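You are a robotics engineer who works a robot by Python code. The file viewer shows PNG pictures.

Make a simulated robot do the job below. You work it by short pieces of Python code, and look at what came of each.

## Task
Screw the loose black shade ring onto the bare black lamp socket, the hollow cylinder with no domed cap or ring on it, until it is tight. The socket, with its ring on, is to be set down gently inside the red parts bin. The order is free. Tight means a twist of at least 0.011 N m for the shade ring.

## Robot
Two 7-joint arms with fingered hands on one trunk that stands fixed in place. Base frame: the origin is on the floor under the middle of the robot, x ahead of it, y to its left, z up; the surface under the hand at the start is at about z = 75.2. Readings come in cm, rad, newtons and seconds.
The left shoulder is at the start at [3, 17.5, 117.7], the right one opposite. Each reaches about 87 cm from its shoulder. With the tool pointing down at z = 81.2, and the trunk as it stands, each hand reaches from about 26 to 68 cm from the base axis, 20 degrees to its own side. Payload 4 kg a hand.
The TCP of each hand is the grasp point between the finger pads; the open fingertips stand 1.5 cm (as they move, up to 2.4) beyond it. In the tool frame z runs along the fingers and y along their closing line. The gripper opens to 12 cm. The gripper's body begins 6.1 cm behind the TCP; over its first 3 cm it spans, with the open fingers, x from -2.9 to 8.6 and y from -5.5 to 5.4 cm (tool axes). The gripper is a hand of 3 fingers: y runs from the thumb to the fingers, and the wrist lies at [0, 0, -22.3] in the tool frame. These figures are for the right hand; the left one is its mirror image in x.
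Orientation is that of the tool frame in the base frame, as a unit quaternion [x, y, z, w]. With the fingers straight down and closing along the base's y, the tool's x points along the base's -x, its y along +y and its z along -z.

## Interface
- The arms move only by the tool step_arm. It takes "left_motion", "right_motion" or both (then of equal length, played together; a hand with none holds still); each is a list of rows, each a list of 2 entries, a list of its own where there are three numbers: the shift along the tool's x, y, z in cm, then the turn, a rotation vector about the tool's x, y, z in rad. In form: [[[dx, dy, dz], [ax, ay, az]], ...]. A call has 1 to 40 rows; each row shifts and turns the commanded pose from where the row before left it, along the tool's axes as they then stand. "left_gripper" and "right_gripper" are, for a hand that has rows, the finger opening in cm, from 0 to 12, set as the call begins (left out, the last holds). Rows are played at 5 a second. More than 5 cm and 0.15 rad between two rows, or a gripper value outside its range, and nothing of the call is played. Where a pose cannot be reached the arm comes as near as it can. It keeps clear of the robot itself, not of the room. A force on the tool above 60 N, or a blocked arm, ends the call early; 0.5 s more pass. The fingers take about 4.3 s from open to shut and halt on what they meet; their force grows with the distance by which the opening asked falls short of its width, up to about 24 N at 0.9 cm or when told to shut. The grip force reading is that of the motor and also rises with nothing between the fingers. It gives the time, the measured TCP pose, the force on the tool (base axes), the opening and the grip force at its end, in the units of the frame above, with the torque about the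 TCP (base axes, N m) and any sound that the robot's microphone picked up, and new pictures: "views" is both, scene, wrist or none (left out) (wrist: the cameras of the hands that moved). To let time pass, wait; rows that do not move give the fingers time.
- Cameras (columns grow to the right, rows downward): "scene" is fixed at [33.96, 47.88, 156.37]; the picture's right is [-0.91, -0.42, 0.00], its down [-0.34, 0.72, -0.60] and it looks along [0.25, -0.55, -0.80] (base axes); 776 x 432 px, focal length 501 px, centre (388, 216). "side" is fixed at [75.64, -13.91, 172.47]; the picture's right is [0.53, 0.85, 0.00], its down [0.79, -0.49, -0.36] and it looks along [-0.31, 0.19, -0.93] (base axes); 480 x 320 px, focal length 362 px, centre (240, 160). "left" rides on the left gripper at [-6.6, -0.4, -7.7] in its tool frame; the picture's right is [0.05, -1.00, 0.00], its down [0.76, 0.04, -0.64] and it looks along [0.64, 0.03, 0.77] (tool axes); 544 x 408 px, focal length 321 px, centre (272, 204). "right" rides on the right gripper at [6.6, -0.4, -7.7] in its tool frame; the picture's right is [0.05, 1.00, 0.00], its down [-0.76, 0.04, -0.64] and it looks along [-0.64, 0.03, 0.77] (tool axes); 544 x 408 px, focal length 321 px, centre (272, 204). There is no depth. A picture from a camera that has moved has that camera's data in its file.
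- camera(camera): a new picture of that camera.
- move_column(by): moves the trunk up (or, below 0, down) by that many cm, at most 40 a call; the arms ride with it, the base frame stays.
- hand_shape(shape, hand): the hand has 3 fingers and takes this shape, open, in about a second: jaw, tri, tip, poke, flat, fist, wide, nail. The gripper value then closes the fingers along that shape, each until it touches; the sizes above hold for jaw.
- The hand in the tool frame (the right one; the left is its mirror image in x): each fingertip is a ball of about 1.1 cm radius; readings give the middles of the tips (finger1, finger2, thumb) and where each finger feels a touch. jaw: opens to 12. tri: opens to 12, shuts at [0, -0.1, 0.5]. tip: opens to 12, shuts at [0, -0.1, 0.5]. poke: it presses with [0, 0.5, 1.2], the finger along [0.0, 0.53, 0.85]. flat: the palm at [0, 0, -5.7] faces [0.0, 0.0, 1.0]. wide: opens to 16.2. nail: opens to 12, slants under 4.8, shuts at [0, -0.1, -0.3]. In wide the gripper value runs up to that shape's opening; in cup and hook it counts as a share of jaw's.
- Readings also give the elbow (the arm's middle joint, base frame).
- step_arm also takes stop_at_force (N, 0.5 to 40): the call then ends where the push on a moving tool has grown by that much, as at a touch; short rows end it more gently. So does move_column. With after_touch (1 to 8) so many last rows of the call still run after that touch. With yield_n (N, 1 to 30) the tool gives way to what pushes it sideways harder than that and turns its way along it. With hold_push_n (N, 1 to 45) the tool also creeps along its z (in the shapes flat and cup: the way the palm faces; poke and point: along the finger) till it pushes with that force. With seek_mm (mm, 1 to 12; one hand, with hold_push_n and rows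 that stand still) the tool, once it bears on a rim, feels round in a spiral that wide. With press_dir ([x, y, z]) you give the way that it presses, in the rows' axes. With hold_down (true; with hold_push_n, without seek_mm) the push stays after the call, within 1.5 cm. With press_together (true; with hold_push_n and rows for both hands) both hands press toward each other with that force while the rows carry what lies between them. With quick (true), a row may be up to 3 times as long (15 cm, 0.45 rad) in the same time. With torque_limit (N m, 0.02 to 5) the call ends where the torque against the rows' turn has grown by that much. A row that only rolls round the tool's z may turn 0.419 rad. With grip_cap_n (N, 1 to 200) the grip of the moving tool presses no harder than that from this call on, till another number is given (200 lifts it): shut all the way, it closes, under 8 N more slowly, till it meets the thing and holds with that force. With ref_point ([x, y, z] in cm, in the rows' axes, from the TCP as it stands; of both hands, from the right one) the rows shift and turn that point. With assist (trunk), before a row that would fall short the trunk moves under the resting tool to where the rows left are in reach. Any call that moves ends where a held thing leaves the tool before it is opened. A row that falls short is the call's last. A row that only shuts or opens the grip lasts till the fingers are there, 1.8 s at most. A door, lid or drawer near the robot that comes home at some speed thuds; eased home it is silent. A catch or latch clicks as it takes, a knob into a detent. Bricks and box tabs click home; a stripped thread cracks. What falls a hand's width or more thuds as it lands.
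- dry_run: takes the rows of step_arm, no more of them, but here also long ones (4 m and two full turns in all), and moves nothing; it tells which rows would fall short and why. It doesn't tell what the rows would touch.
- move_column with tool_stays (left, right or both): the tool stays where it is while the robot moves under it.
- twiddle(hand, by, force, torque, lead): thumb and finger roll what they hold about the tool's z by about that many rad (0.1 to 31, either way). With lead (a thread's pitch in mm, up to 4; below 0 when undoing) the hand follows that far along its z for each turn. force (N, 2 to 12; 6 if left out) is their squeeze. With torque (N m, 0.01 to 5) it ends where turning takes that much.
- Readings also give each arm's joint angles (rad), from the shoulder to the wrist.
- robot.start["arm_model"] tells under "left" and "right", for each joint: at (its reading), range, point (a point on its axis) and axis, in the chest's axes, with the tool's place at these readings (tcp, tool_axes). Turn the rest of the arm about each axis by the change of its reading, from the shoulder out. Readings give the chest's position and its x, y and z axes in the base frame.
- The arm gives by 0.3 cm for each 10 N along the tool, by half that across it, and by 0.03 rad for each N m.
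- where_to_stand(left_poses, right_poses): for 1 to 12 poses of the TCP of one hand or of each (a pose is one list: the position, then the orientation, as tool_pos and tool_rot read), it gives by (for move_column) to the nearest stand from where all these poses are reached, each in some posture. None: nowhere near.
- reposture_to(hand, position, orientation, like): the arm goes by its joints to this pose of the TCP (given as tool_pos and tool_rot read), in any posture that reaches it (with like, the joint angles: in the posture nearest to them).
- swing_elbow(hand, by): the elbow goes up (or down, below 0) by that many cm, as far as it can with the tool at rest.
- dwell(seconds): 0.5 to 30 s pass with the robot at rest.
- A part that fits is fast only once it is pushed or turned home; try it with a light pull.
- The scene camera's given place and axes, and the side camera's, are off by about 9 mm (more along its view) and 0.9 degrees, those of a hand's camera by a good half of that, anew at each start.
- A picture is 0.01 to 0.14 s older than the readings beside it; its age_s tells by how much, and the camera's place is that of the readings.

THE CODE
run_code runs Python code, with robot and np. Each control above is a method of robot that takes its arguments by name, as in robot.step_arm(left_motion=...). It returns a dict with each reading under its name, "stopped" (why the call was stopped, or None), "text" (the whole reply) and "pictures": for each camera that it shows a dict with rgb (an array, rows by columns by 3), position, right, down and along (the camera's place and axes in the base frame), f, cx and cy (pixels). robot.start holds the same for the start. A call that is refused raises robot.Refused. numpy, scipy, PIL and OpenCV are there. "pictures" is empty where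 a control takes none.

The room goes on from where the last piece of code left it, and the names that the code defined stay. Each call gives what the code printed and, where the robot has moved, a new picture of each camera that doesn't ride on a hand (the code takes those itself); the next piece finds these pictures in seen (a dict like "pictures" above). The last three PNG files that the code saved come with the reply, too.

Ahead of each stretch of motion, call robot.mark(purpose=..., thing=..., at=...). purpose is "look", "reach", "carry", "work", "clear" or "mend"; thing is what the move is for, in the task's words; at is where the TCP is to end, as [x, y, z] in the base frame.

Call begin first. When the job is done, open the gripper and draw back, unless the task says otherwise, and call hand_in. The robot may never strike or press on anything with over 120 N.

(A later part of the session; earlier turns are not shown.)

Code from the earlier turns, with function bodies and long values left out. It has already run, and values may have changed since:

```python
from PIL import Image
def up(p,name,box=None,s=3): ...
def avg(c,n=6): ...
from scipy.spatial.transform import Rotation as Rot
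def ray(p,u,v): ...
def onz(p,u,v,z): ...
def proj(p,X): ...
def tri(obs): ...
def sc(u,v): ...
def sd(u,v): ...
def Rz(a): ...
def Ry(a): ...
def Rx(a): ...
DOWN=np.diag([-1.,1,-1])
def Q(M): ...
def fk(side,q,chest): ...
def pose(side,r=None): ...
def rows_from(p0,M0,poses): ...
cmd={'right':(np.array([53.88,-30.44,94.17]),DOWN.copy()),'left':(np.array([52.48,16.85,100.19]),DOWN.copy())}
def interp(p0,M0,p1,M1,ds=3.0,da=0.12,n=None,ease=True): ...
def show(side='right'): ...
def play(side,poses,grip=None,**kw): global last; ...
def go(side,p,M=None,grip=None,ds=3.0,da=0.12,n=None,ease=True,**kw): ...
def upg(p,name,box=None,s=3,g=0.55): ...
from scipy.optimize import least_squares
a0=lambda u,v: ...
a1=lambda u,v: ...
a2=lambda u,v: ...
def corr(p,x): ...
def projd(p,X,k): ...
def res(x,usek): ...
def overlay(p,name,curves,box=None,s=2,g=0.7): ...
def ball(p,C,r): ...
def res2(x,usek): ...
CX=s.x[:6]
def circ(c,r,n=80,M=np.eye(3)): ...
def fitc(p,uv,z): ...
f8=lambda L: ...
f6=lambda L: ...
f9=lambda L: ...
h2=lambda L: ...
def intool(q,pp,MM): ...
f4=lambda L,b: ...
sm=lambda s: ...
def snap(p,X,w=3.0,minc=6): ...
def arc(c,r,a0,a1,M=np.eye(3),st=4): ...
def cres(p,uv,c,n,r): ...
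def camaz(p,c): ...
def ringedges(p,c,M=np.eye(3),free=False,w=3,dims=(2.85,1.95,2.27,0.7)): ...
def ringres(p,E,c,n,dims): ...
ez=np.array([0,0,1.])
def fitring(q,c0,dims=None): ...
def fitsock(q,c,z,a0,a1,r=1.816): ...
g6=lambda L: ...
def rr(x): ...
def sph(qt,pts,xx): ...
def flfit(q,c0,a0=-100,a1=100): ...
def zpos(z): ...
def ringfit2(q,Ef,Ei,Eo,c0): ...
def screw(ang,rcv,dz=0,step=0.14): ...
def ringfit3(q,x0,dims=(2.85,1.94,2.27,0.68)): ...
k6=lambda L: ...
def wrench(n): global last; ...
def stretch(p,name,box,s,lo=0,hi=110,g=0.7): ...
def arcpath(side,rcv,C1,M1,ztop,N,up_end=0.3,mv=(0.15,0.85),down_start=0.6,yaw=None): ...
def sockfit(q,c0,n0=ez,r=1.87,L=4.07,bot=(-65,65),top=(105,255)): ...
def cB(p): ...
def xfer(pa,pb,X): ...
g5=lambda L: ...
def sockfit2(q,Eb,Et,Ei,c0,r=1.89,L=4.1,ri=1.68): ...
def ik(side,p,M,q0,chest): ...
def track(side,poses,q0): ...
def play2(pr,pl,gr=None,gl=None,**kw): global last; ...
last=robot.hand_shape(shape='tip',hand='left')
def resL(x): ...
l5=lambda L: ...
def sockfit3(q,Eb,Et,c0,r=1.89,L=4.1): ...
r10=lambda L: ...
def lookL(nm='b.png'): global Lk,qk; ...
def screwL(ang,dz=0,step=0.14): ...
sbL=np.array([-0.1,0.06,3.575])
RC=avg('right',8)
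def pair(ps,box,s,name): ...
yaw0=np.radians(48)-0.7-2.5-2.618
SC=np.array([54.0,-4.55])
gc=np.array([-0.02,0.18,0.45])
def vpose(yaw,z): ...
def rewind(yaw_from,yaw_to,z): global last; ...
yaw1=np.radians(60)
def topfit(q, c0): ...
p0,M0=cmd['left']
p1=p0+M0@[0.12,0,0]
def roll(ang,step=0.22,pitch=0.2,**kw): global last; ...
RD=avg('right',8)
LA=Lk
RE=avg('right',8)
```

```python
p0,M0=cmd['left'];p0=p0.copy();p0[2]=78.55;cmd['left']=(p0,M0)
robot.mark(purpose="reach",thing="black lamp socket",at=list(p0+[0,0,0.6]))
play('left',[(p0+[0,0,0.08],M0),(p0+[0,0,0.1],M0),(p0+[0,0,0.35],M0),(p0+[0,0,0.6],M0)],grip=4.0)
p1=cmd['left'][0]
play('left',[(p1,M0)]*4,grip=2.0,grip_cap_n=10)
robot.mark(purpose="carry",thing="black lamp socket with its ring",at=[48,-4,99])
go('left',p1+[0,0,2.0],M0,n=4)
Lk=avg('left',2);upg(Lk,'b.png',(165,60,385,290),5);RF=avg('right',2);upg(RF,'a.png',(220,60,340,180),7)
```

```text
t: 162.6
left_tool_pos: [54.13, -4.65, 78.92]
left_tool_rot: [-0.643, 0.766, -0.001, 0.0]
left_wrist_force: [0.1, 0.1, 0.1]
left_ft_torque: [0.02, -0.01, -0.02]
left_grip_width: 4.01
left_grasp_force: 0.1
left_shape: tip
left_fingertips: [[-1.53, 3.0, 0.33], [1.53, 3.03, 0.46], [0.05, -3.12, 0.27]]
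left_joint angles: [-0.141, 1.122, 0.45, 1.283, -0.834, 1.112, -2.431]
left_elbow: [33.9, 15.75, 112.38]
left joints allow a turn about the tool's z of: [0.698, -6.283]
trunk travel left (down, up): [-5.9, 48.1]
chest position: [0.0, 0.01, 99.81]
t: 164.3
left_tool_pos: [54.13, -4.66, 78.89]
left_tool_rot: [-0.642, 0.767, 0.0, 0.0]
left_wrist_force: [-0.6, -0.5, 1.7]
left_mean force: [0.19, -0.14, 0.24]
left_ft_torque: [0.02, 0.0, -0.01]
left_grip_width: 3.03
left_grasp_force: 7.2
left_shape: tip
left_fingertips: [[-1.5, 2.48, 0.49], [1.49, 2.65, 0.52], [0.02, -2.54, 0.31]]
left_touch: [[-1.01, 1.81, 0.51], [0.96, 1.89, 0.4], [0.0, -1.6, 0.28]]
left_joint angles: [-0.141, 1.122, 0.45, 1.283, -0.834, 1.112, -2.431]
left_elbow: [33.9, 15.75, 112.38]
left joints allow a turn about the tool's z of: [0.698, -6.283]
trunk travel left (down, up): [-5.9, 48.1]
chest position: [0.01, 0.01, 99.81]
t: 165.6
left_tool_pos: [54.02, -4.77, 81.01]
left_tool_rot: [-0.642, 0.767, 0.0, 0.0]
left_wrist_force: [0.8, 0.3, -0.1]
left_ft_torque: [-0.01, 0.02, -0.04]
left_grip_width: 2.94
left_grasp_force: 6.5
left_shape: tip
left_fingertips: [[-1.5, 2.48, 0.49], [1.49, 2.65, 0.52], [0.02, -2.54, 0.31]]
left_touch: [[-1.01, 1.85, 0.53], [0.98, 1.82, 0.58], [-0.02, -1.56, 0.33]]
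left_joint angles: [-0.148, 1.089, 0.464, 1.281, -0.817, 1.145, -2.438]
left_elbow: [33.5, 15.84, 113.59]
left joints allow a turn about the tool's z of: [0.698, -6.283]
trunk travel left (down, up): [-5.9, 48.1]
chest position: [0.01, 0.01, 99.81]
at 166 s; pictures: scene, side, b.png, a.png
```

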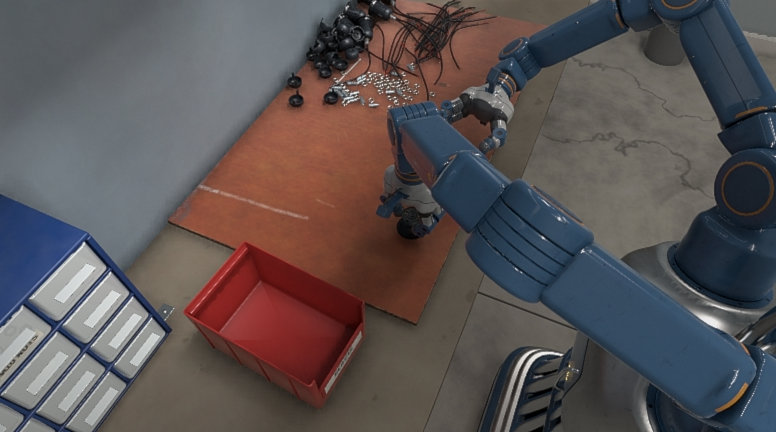

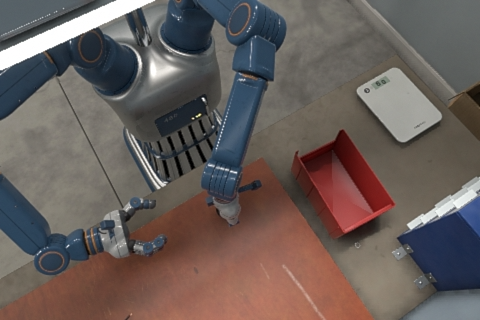

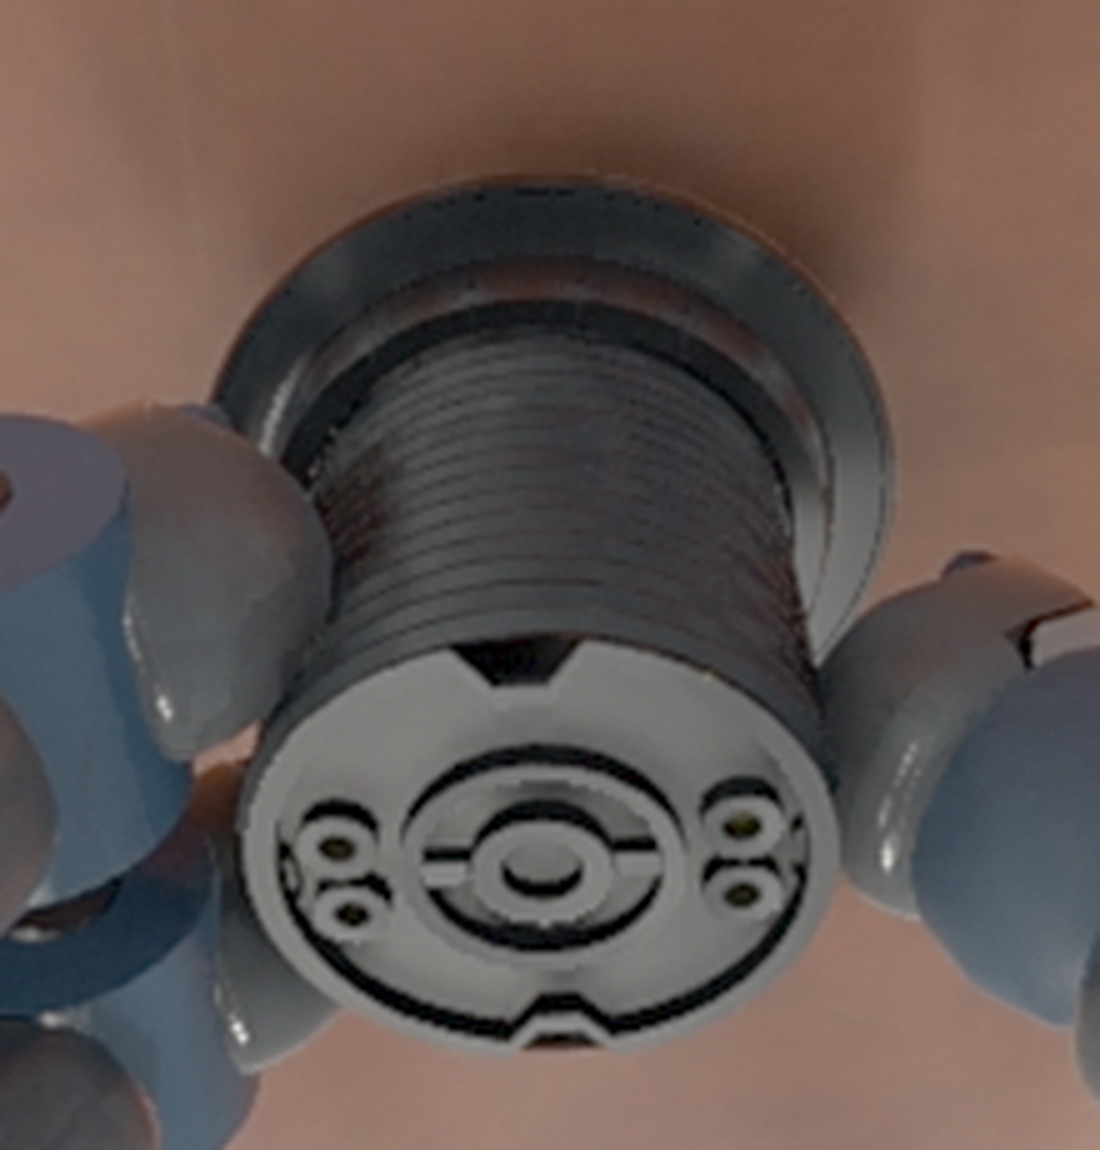

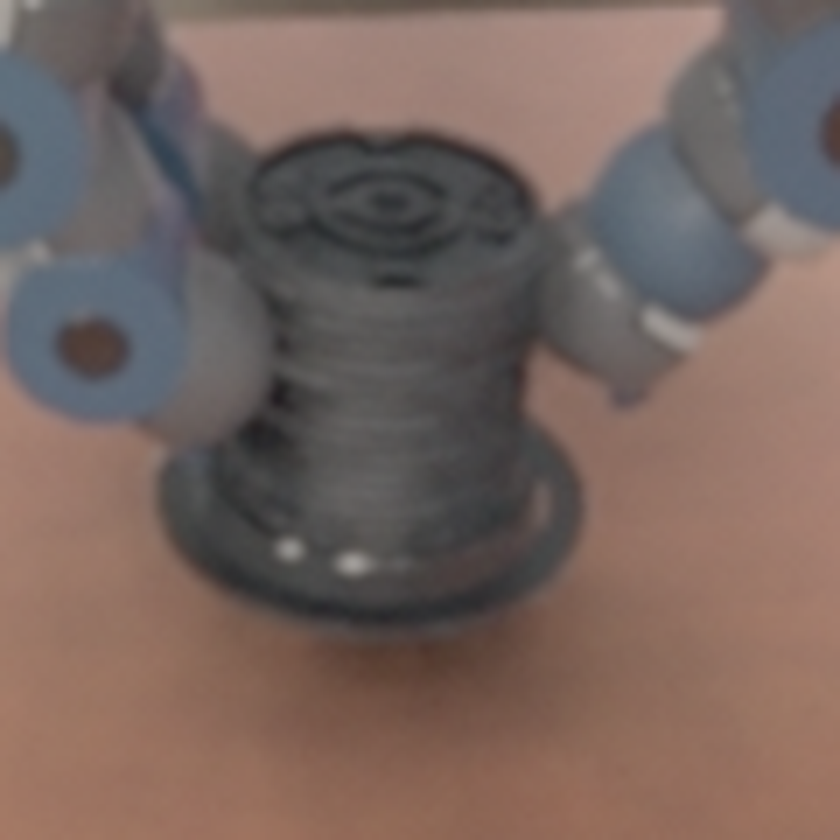

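```python
fL=np.array([-0.02,0.22,3.72])   # middle of the flange in the left tool frame
FC=np.array([48.,-8.,98.])
p0,M0=cmd['left'];yawc=np.radians(-280);yawe=np.radians(-135)
MLh=Rx(-np.pi/2)@Rz(yawe)@DOWN;pLh=FC-MLh@fL
N=26;pl=[]
for i in range(1,N+1):
    s=i/N;t=0.65*s+0.35*sm(s);p=p0+(pLh-p0)*sm(s/0.85)
    pl.append((p,Rx(-np.pi/2*t)@Rz(yawc+(yawe-yawc)*t)@DOWN))
MRh=Rx(np.pi/2)@Rz(np.radians(-70))@DOWN
fR=np.array([0,0.15,0.5]);pRh=FC-MRh@fR-[0,3.2,0]
pr=[cmd['right']]*8+interp(*cmd['right'],pRh,MRh,n=N-8)
play2(pr,pl,dry=True)
robot.mark(purpose="reach",thing="black shade ring",at=list(pRh))
play2(pr,pl)
R60=avg('right',6);upg(R60,'a.png',(150,20,400,270),4);L60=avg('left',3);upg(L60,'b.png',None,2)
```

```text
every row is in reach
left fingertips at the last pose, as now bent (base frame): [[48.4, -4.8, 100.4], [50.6, -4.8, 98.3], [45.8, -4.6, 95.7]]
right fingertips at the last pose, as now bent (base frame): [[51.7, -11.2, 101.0], [52.7, -11.1, 98.2], [43.6, -11.4, 96.4]]
t: 171.2
left_tool_pos: [47.78, -4.28, 97.49]
left_tool_rot: [0.654, 0.272, -0.271, 0.652]
left_wrist_force: [-0.5, -0.3, 0.3]
left_ft_torque: [0.0, 0.0, -0.01]
left_grip_width: 3.04
left_grasp_force: 7.0
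left_shape: tip
left_fingertips: [[-1.48, 2.52, 0.44], [1.45, 2.64, 0.45], [0.02, -2.54, 0.31]]
left_touch: [[-1.06, 1.91, 0.44], [0.96, 1.99, 0.4], [-0.02, -1.61, 0.34]]
left_joint angles: [0.719, 1.045, 0.988, 1.831, 0.641, 0.728, -1.344]
left_elbow: [27.4, 38.96, 107.81]
right_tool_pos: [48.06, -11.68, 98.06]
right_tool_rot: [0.404, 0.578, 0.579, -0.408]
right_wrist_force: [0.7, -0.2, 0.0]
right_ft_torque: [0.02, 0.01, -0.01]
right_grip_width: 6.87
right_grasp_force: 0.0
right_shape: tip
right_fingertips: [[1.5, 4.48, 0.58], [-1.51, 4.54, 0.6], [0.01, -4.68, 0.3]]
right_joint angles: [0.859, 0.827, 0.75, 1.686, 0.7, 1.234, -0.944]
right_elbow: [22.17, -41.5, 112.97]
left joints allow a turn about the tool's z of: [2.967, -4.712]
right joints allow a turn about the tool's z of: [4.189, -3.316]
trunk travel left (down, up): [-5.9, 48.1]
chest position: [-0.02, 0.02, 99.81]
chest axes: [[1.0, 0.0, -0.0002], [0.0, 1.0, 0.0], [0.0002, 0.0, 1.0]]
at 171 s; pictures: scene, side, a.png, b.png
```

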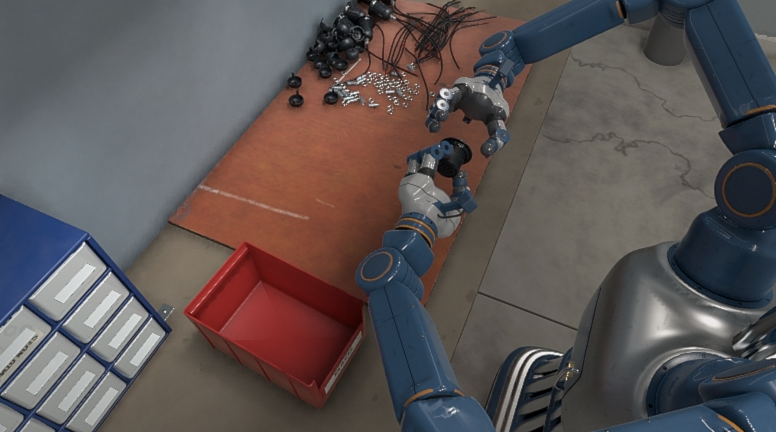

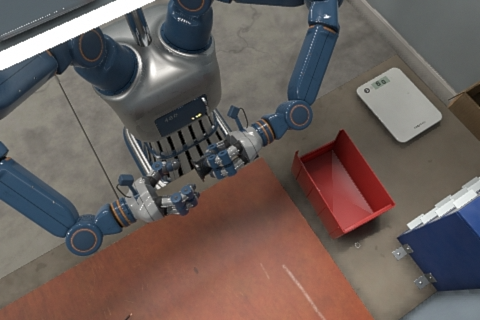

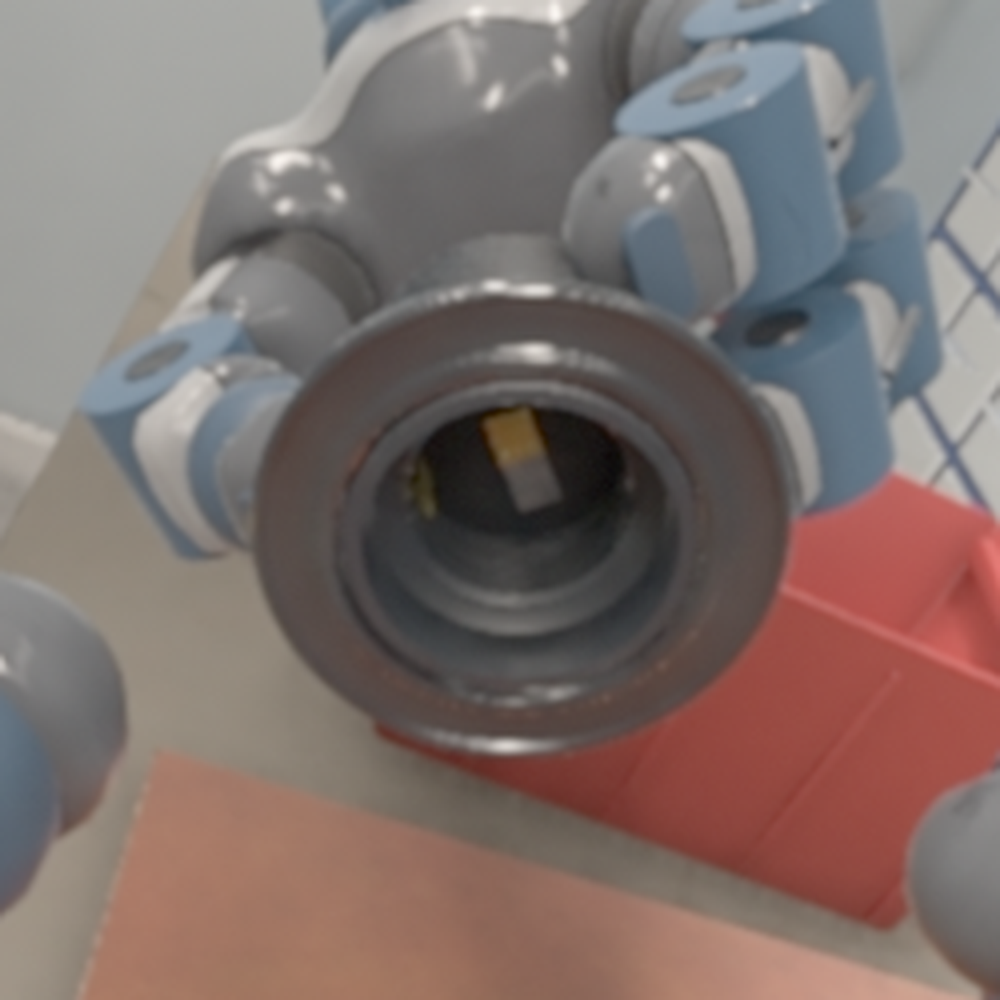

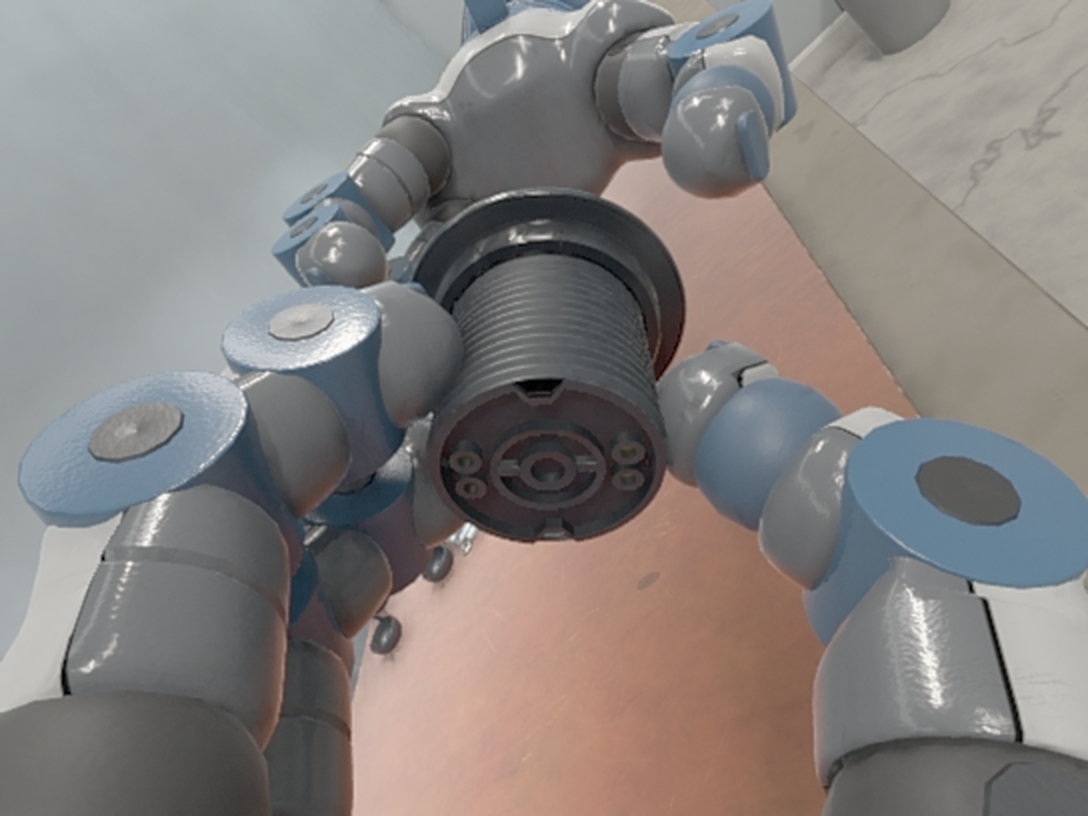

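```python
pr_,Mr_=pose('right');pl_,Ml_=pose('left')
qt=intool(corr(R60,CX),pr_,Mr_);print(qt['position']);qt['position']=np.array([7.06,-0.80,-7.6])
Ef=np.array(f4([(252,530),(275,425),(340,340),(430,293),(520,281),(610,290),(700,330),(765,405),(793,520),(770,620),(700,703),(610,747),(520,757),(430,741),(330,680),(270,595)],(150,20)))
s=least_squares(lambda x:cres(qt,Ef,x[:3],Rot.from_rotvec([x[3],x[4],0]).apply(ez),2.88),[0,0.15,3.7,0,0]);print(s.x,np.std(s.fun))
s2=least_squares(lambda x:cres(qt,Ef,x,ez,2.88),[0,0.15,3.7]);print(s2.x,np.std(s2.fun))
print('kin',Mr_.T@(pl_+Ml_@fL-pr_),Mr_.T@Ml_[:,2])
```

```text
[ 7.046 -0.814 -7.709]
[-0.38  -0.113  4.138 -0.036 -0.046] 0.01932689109104063
[-0.293 -0.098  3.953] 0.0413953739584505
kin [-0.361 -0.262  3.678] [ 0.002 -0.003 -1.   ]
at 171 s; pictures: none, as the robot has not moved
```

```python
p0,M0=cmd['right'];pG=p0+M0@[-0.35,-0.26,3.3]
robot.mark(purpose="reach",thing="black shade ring",at=list(pG))
go('right',pG,M0,n=6,grip=6.3)
play('right',[(pG,M0)]*8,grip=4.4,grip_cap_n=2)
print({k:v for k,v in last.items() if k.startswith('left') and ('force' in k or 'touch' in k or 'torque' in k)})
R61=avg('right',2);upg(R61,'a.png',(100,50,450,330),3);L61=avg('left',2);upg(L61,'b.png',(130,40,420,290),4)
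```

```text
t: 172.7
right_tool_pos: [47.78, -8.4, 97.65]
right_tool_rot: [0.404, 0.578, 0.579, -0.408]
right_wrist_force: [-0.3, -0.1, 0.0]
right_ft_torque: [0.01, -0.02, -0.03]
right_grip_width: 6.27
right_grasp_force: 0.0
right_shape: tip
right_fingertips: [[1.48, 4.09, 0.53], [-1.45, 4.16, 0.54], [-0.02, -4.44, 0.31]]
right_joint angles: [0.819, 0.843, 0.764, 1.74, 0.726, 1.145, -0.974]
right_elbow: [23.12, -41.17, 112.8]
right joints allow a turn about the tool's z of: [4.189, -3.316]
trunk travel left (down, up): [-5.9, 48.1]
chest position: [0.0, 0.02, 99.81]
t: 175.1
right_tool_pos: [47.8, -8.41, 97.65]
right_tool_rot: [0.404, 0.578, 0.579, -0.408]
right_wrist_force: [-0.4, -0.2, -0.5]
right_mean force: [-0.08, 0.22, 0.15]
right_ft_torque: [0.01, 0.0, 0.03]
right_grip_width: 5.18
right_grasp_force: 2.4
right_shape: tip
right_fingertips: [[1.51, 3.49, 0.49], [-1.5, 3.63, 0.42], [-0.04, -3.78, 0.34]]
right_touch: [[1.11, 2.75, 0.51], [-1.1, 2.72, 0.36], [-0.01, -2.72, 0.49]]
right_joint angles: [0.819, 0.843, 0.764, 1.74, 0.726, 1.145, -0.974]
right_elbow: [23.12, -41.17, 112.8]
right joints allow a turn about the tool's z of: [4.189, -3.316]
trunk travel left (down, up): [-5.9, 48.1]
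chest position: [0.0, 0.02, 99.81]
{'left_wrist_force': [-0.5, -0.4, -1.0], 'left_mean force': [0.14, -0.09, -0.12], 'left_ft_torque': [0.02, 0.03, -0.05], 'left_grasp_force': 6.7, 'left_touch': [[-1.0, 1.79, 0.38], [1.01, 1.87, 0.41], [0.03, -1.54, 0.31]]}
at 175 s; pictures: scene, side, a.png, b.png
```

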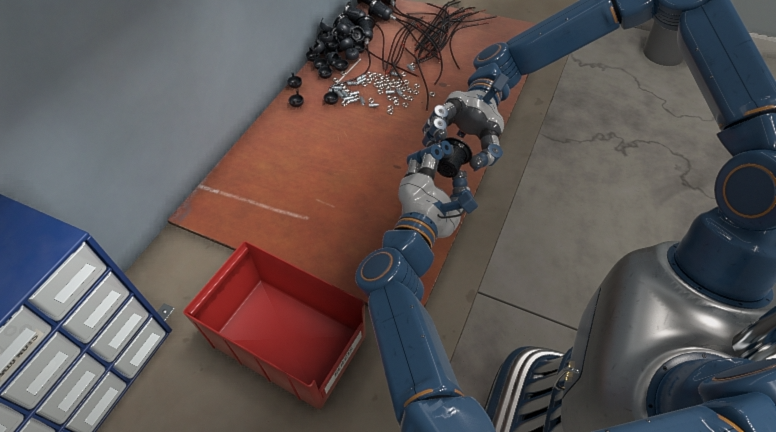

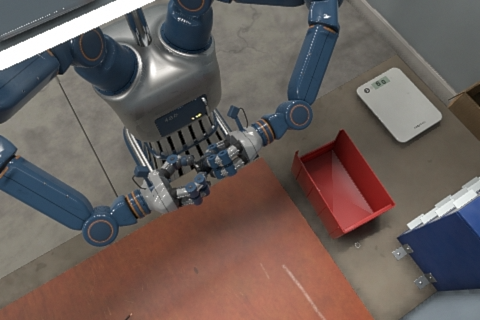

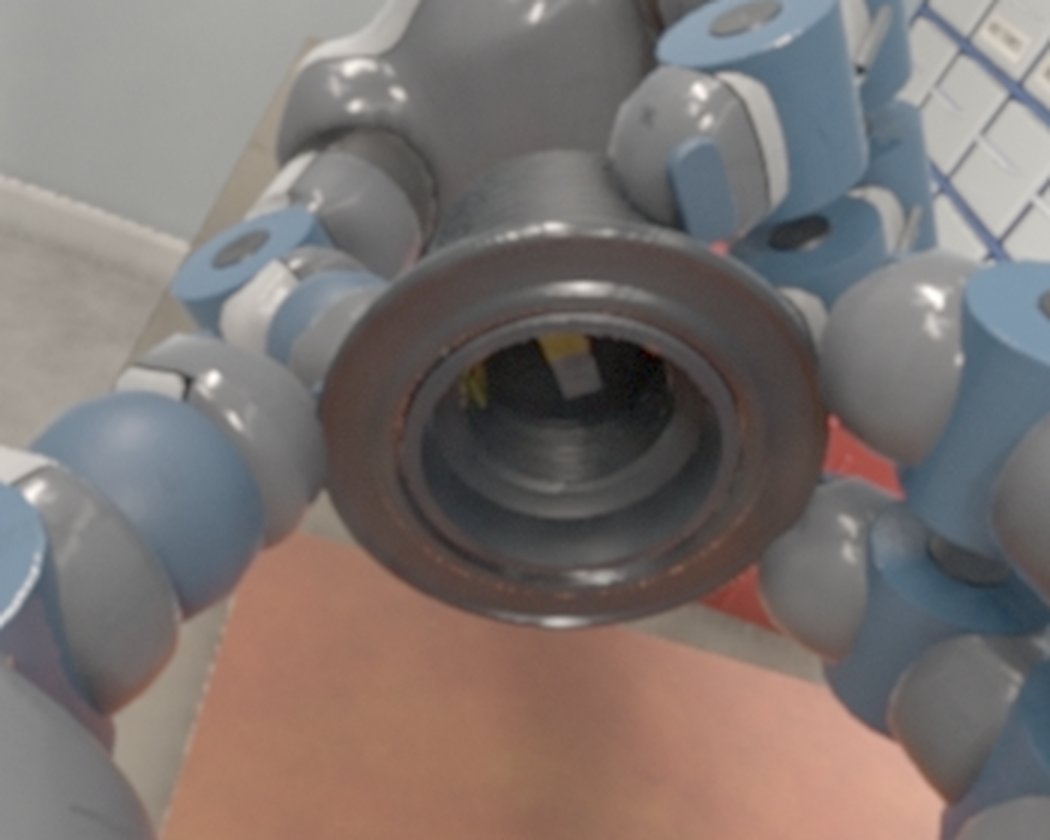

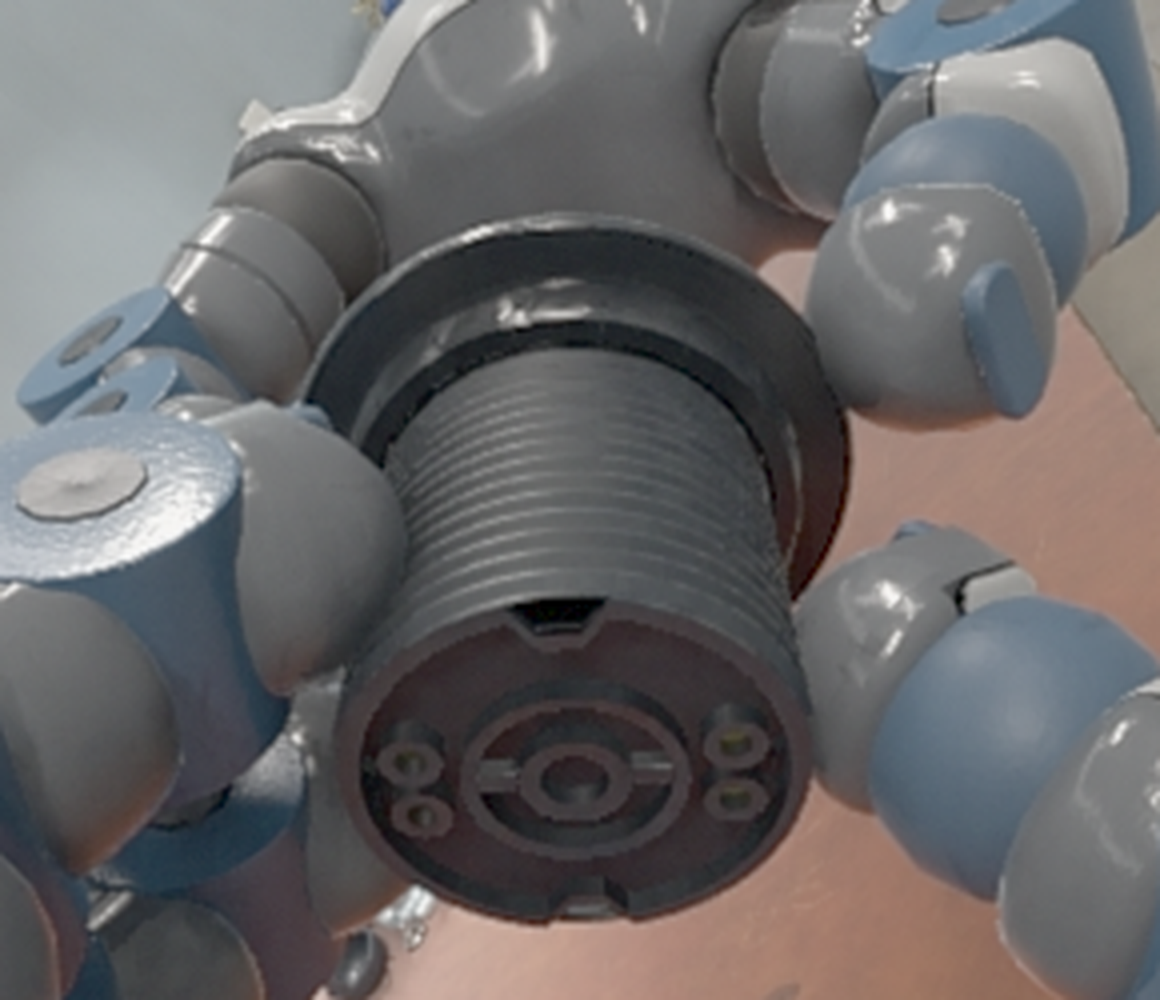

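```python
def both():
    print({k:v for k,v in last.items() if k.startswith('left') and ('force' in k or 'touch' in k or 'torque' in k)})
def rollR(ang,step=0.08,pitch=0.2,**kw):
    global last
    _,Ma=pose('right')
    n=int(np.ceil(ang/step));rows=[[[0,0,pitch*ang/n/6.283],[0,0,ang/n]]]*n
    last=robot.step_arm(right_motion=rows,ref_point=[0,0.13,0.0],**kw);show('right');both()
    _,Mb=pose('right');print('turned',np.degrees(Rot.from_matrix(Ma.T@Mb).as_rotvec()))
robot.mark(purpose="work",thing="black shade ring",at=list(pG+[0,0.1,0]))
rollR(np.radians(170),torque_limit=0.025)
R62=avg('right',2);upg(R62,'a.png',(100,50,450,330),3);L62=avg('left',2);upg(L62,'b.png',(130,40,420,290),4)
```

```text
t: 183.2
right_tool_pos: [48.16, -8.33, 97.63]
right_tool_rot: [-0.612, 0.352, 0.352, 0.614]
right_wrist_force: [-1.1, 0.4, -0.9]
right_ft_torque: [0.01, 0.0, -0.01]
right_grip_width: 5.08
right_grasp_force: 2.2
right_shape: tip
right_fingertips: [[1.48, 3.65, 0.51], [-1.54, 3.67, 0.47], [0.02, -3.65, 0.33]]
right_touch: [[1.15, 2.72, 0.61], [-1.11, 2.78, 0.64], [-0.01, -2.67, 0.53]]
right_joint angles: [0.461, 0.703, 0.244, 1.735, 1.03, 1.375, 1.789]
right_elbow: [25.0, -34.64, 117.89]
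right joints allow a turn about the tool's z of: [1.222, -6.283]
trunk travel left (down, up): [-5.9, 48.1]
chest position: [-0.01, 0.02, 99.81]
{'left_wrist_force': [0.1, -0.5, 0.6], 'left_ft_torque': [0.01, 0.03, 0.02], 'left_grasp_force': 7.0, 'left_touch': [[-1.02, 1.79, 0.47], [1.07, 1.87, 0.43], [-0.03, -1.62, 0.29]]}
turned [ -0.34    0.333 169.606]
at 183 s; pictures: scene, side, a.png, b.png
```

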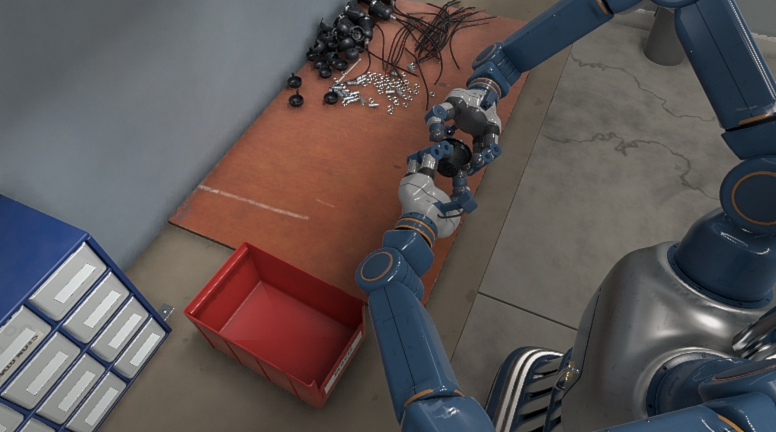

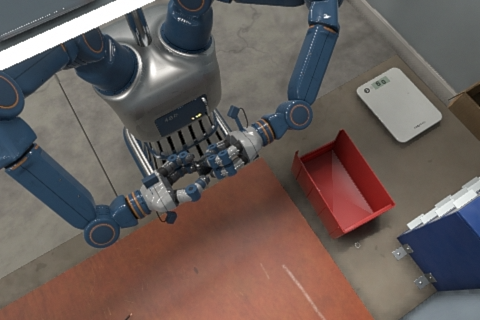

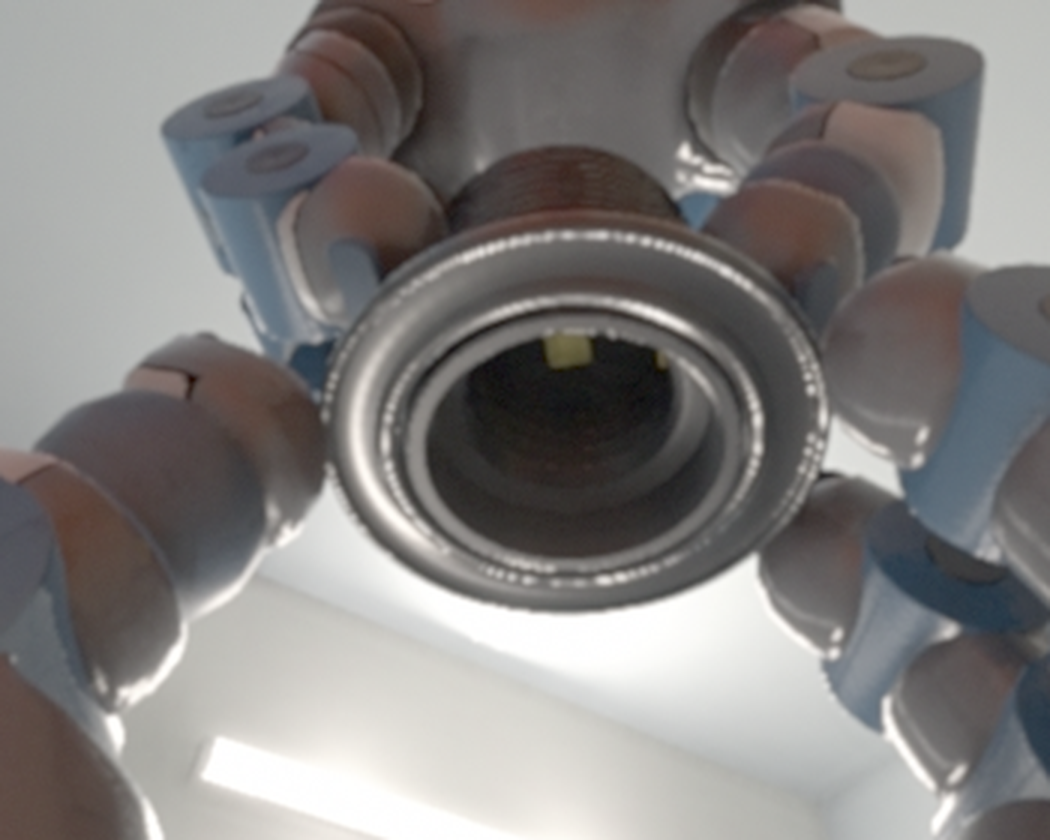

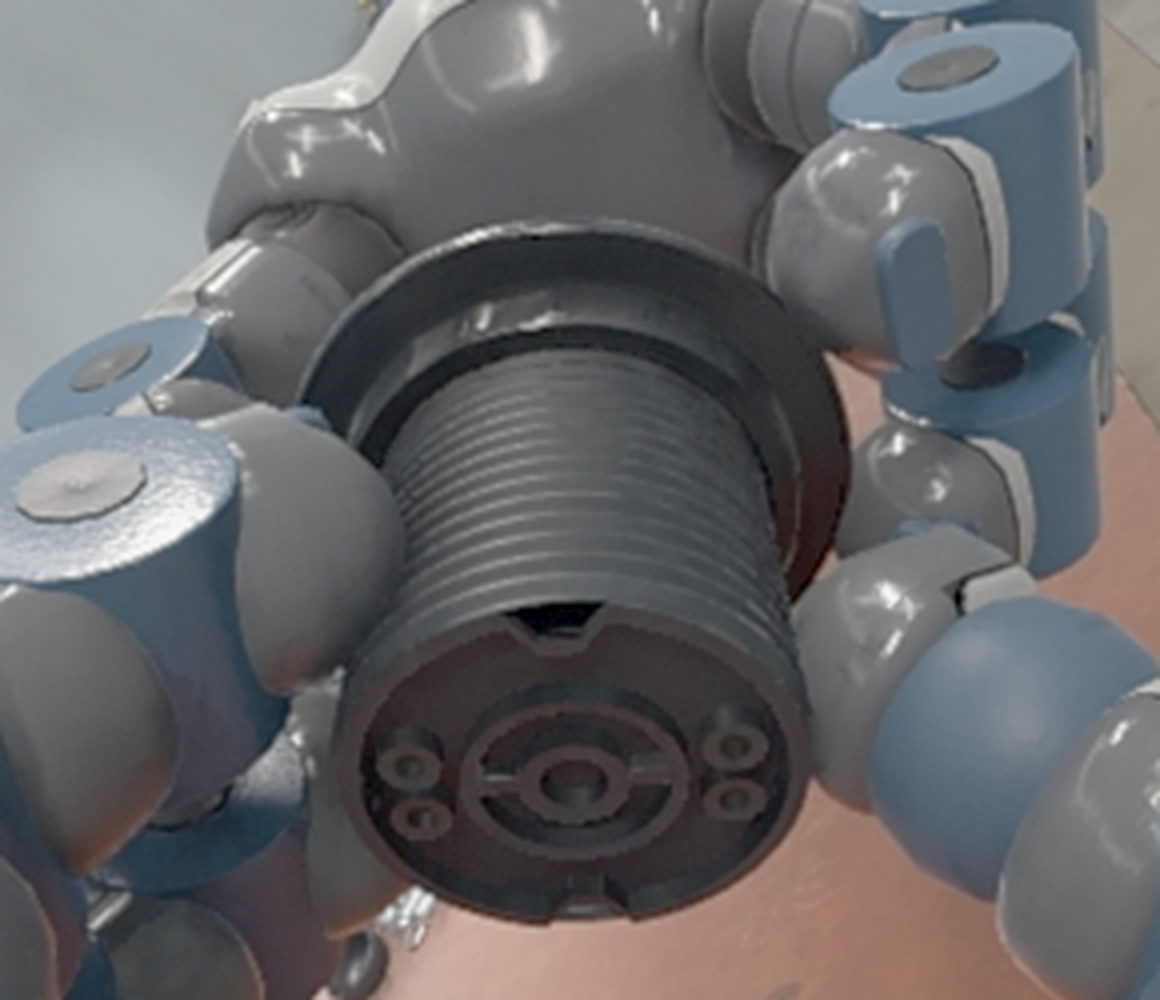

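```python
def rollrows(ang,n,c,adv):
    a_=ang/n;c=np.array([c[0],c[1],0.]);d=c-Rz(a_)@c
    return [[[float(d[0]),float(d[1]),adv/n],[0,0,float(a_)]]]*n
def roll2(aR,aL,n,adv,**kw):
    global last
    Ma,La=pose('right')[1],pose('left')[1]
    last=robot.step_arm(right_motion=rollrows(aR,n,(0,0.13),adv),left_motion=rollrows(aL,n,(-0.02,0.25),0),**kw);show('right');both()
    print('turned',np.degrees(Rot.from_matrix(Ma.T@pose('right')[1]).as_rotvec()),np.degrees(Rot.from_matrix(La.T@pose('left')[1]).as_rotvec()))
roll2(np.radians(50),np.radians(140),37,0.15,torque_limit=0.025)
R63=avg('right',2);upg(R63,'a.png',(100,50,450,330),3);L63=avg('left',2);upg(L63,'b.png',(130,40,420,290),4)
```

```text
t: 187.7
right_tool_pos: [48.11, -8.43, 97.68]
right_tool_rot: [-0.522, 0.474, 0.479, 0.523]
right_wrist_force: [0.0, 0.0, 0.8]
right_ft_torque: [-0.01, 0.02, 0.0]
right_grip_width: 4.9
right_grasp_force: 1.5
right_shape: tip
right_fingertips: [[1.48, 3.51, 0.54], [-1.5, 3.46, 0.48], [0.02, -3.65, 0.33]]
right_touch: [[1.16, 2.68, 0.83], [-1.23, 2.59, 0.73], [-0.02, -2.82, 0.88]]
right_joint angles: [0.419, 0.705, 0.185, 1.728, 1.054, 1.408, 2.208]
right_elbow: [25.58, -34.08, 118.13]
left joints allow a turn about the tool's z of: [1.745, -5.934]
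right joints allow a turn about the tool's z of: [0.873, -6.283]
trunk travel left (down, up): [-5.9, 48.1]
chest position: [0.01, 0.02, 99.82]
stopped in row 20 (right hand): the torque grew by the amount asked; the commanded pose is now the measured one
{'left_wrist_force': [-0.1, 1.9, -1.0], 'left_ft_torque': [0.01, -0.01, 0.02], 'left_grasp_force': 6.8, 'left_touch': [[-0.98, 1.87, 0.55], [0.95, 1.85, 0.47], [-0.05, -1.57, 0.24]]}
turned [-0.253 -0.285 24.997] [-0.108 -0.014 69.99 ]
at 188 s; pictures: scene, side, a.png, b.png
```

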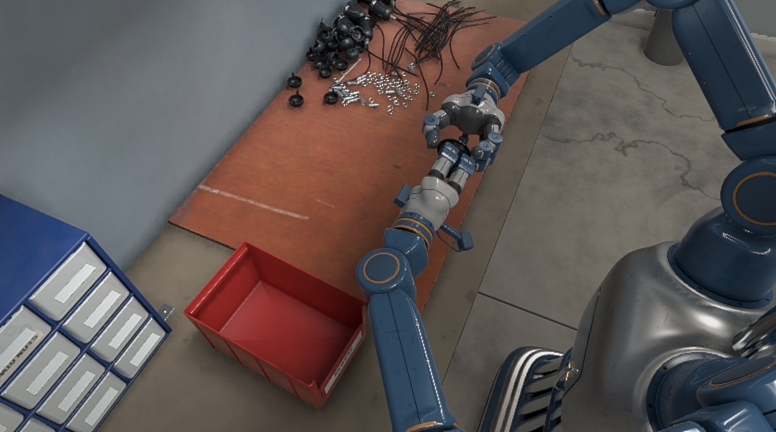

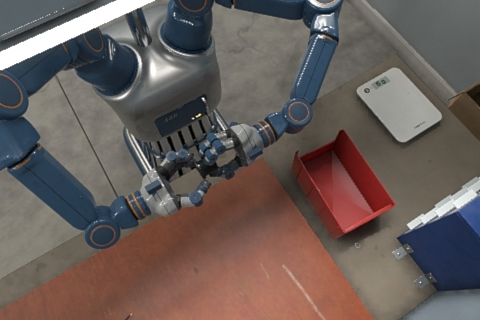

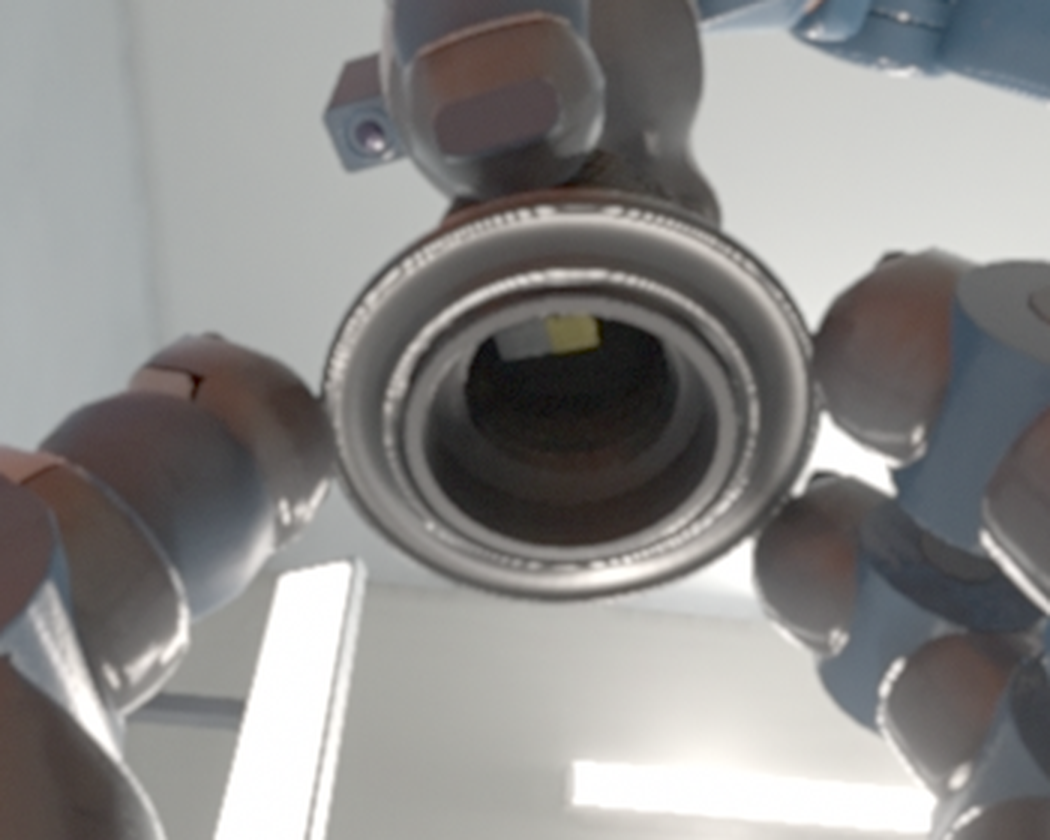

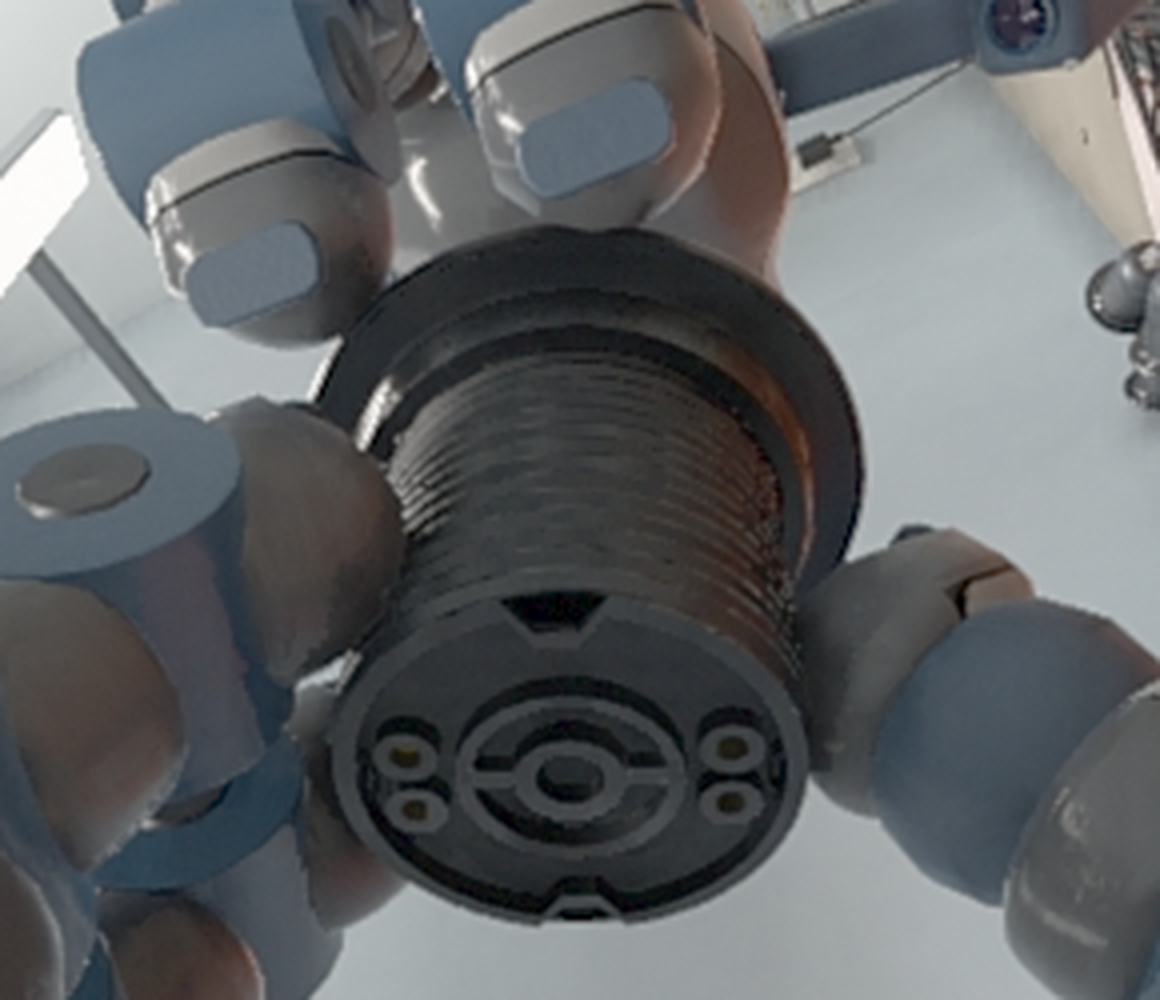

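```python
LA=avg('left',25)
Ma=pose('right')[1]
rows=[[[0,0,0.1],[0,0,0]],[[0,0,0.08],[0,0,0]]]+rollrows(np.radians(30),15,(0,0.13),0.02)
last=robot.step_arm(right_motion=rows,torque_limit=0.025);show('right');both()
print('turned',np.degrees(Rot.from_matrix(Ma.T@pose('right')[1]).as_rotvec()))
LB=avg('left',25)
def pair2(ps,box,s,name,hi=70):
    w,h=(box[2]-box[0])*s,(box[3]-box[1])*s;im=Image.new('RGB',(w,h*len(ps)))
    for i,p_ in enumerate(ps):
        im.paste(Image.fromarray((255*np.clip(np.asarray(p_['rgb'])/hi,0,1)**0.8).astype(np.uint8)).crop(box).resize((w,h),Image.LANCZOS),(0,h*i))
    im.save(name)
pair2([LA,LB],(205,88,355,153),8,'c.png')
```

```text
t: 189.3
right_tool_pos: [48.18, -8.25, 97.66]
right_tool_rot: [-0.505, 0.493, 0.497, 0.506]
right_wrist_force: [0.0, -0.3, -0.1]
right_ft_torque: [0.0, -0.03, 0.0]
right_grip_width: 4.9
right_grasp_force: 2.2
right_shape: tip
right_fingertips: [[1.63, 3.47, 0.48], [-1.5, 3.46, 0.48], [0.02, -3.65, 0.33]]
right_touch: [[1.21, 2.81, 0.79], [-1.3, 2.68, 0.85], [-0.13, -2.78, 0.96]]
right_joint angles: [0.41, 0.703, 0.175, 1.728, 1.059, 1.41, 2.278]
right_elbow: [25.52, -33.78, 118.37]
right joints allow a turn about the tool's z of: [0.698, -6.283]
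trunk travel left (down, up): [-5.9, 48.1]
chest position: [0.0, 0.02, 99.82]
stopped in row 6 (right hand): the torque grew by the amount asked; the commanded pose is now the measured one
{'left_wrist_force': [1.3, 1.1, -0.3], 'left_ft_torque': [0.03, 0.02, 0.0], 'left_grasp_force': 8.0, 'left_touch': [[-0.92, 1.74, 0.33], [1.07, 1.92, 0.36], [0.0, -1.56, 0.24]]}
turned [0.067 0.052 4.07 ]
at 189 s; pictures: scene, side, c.png
```

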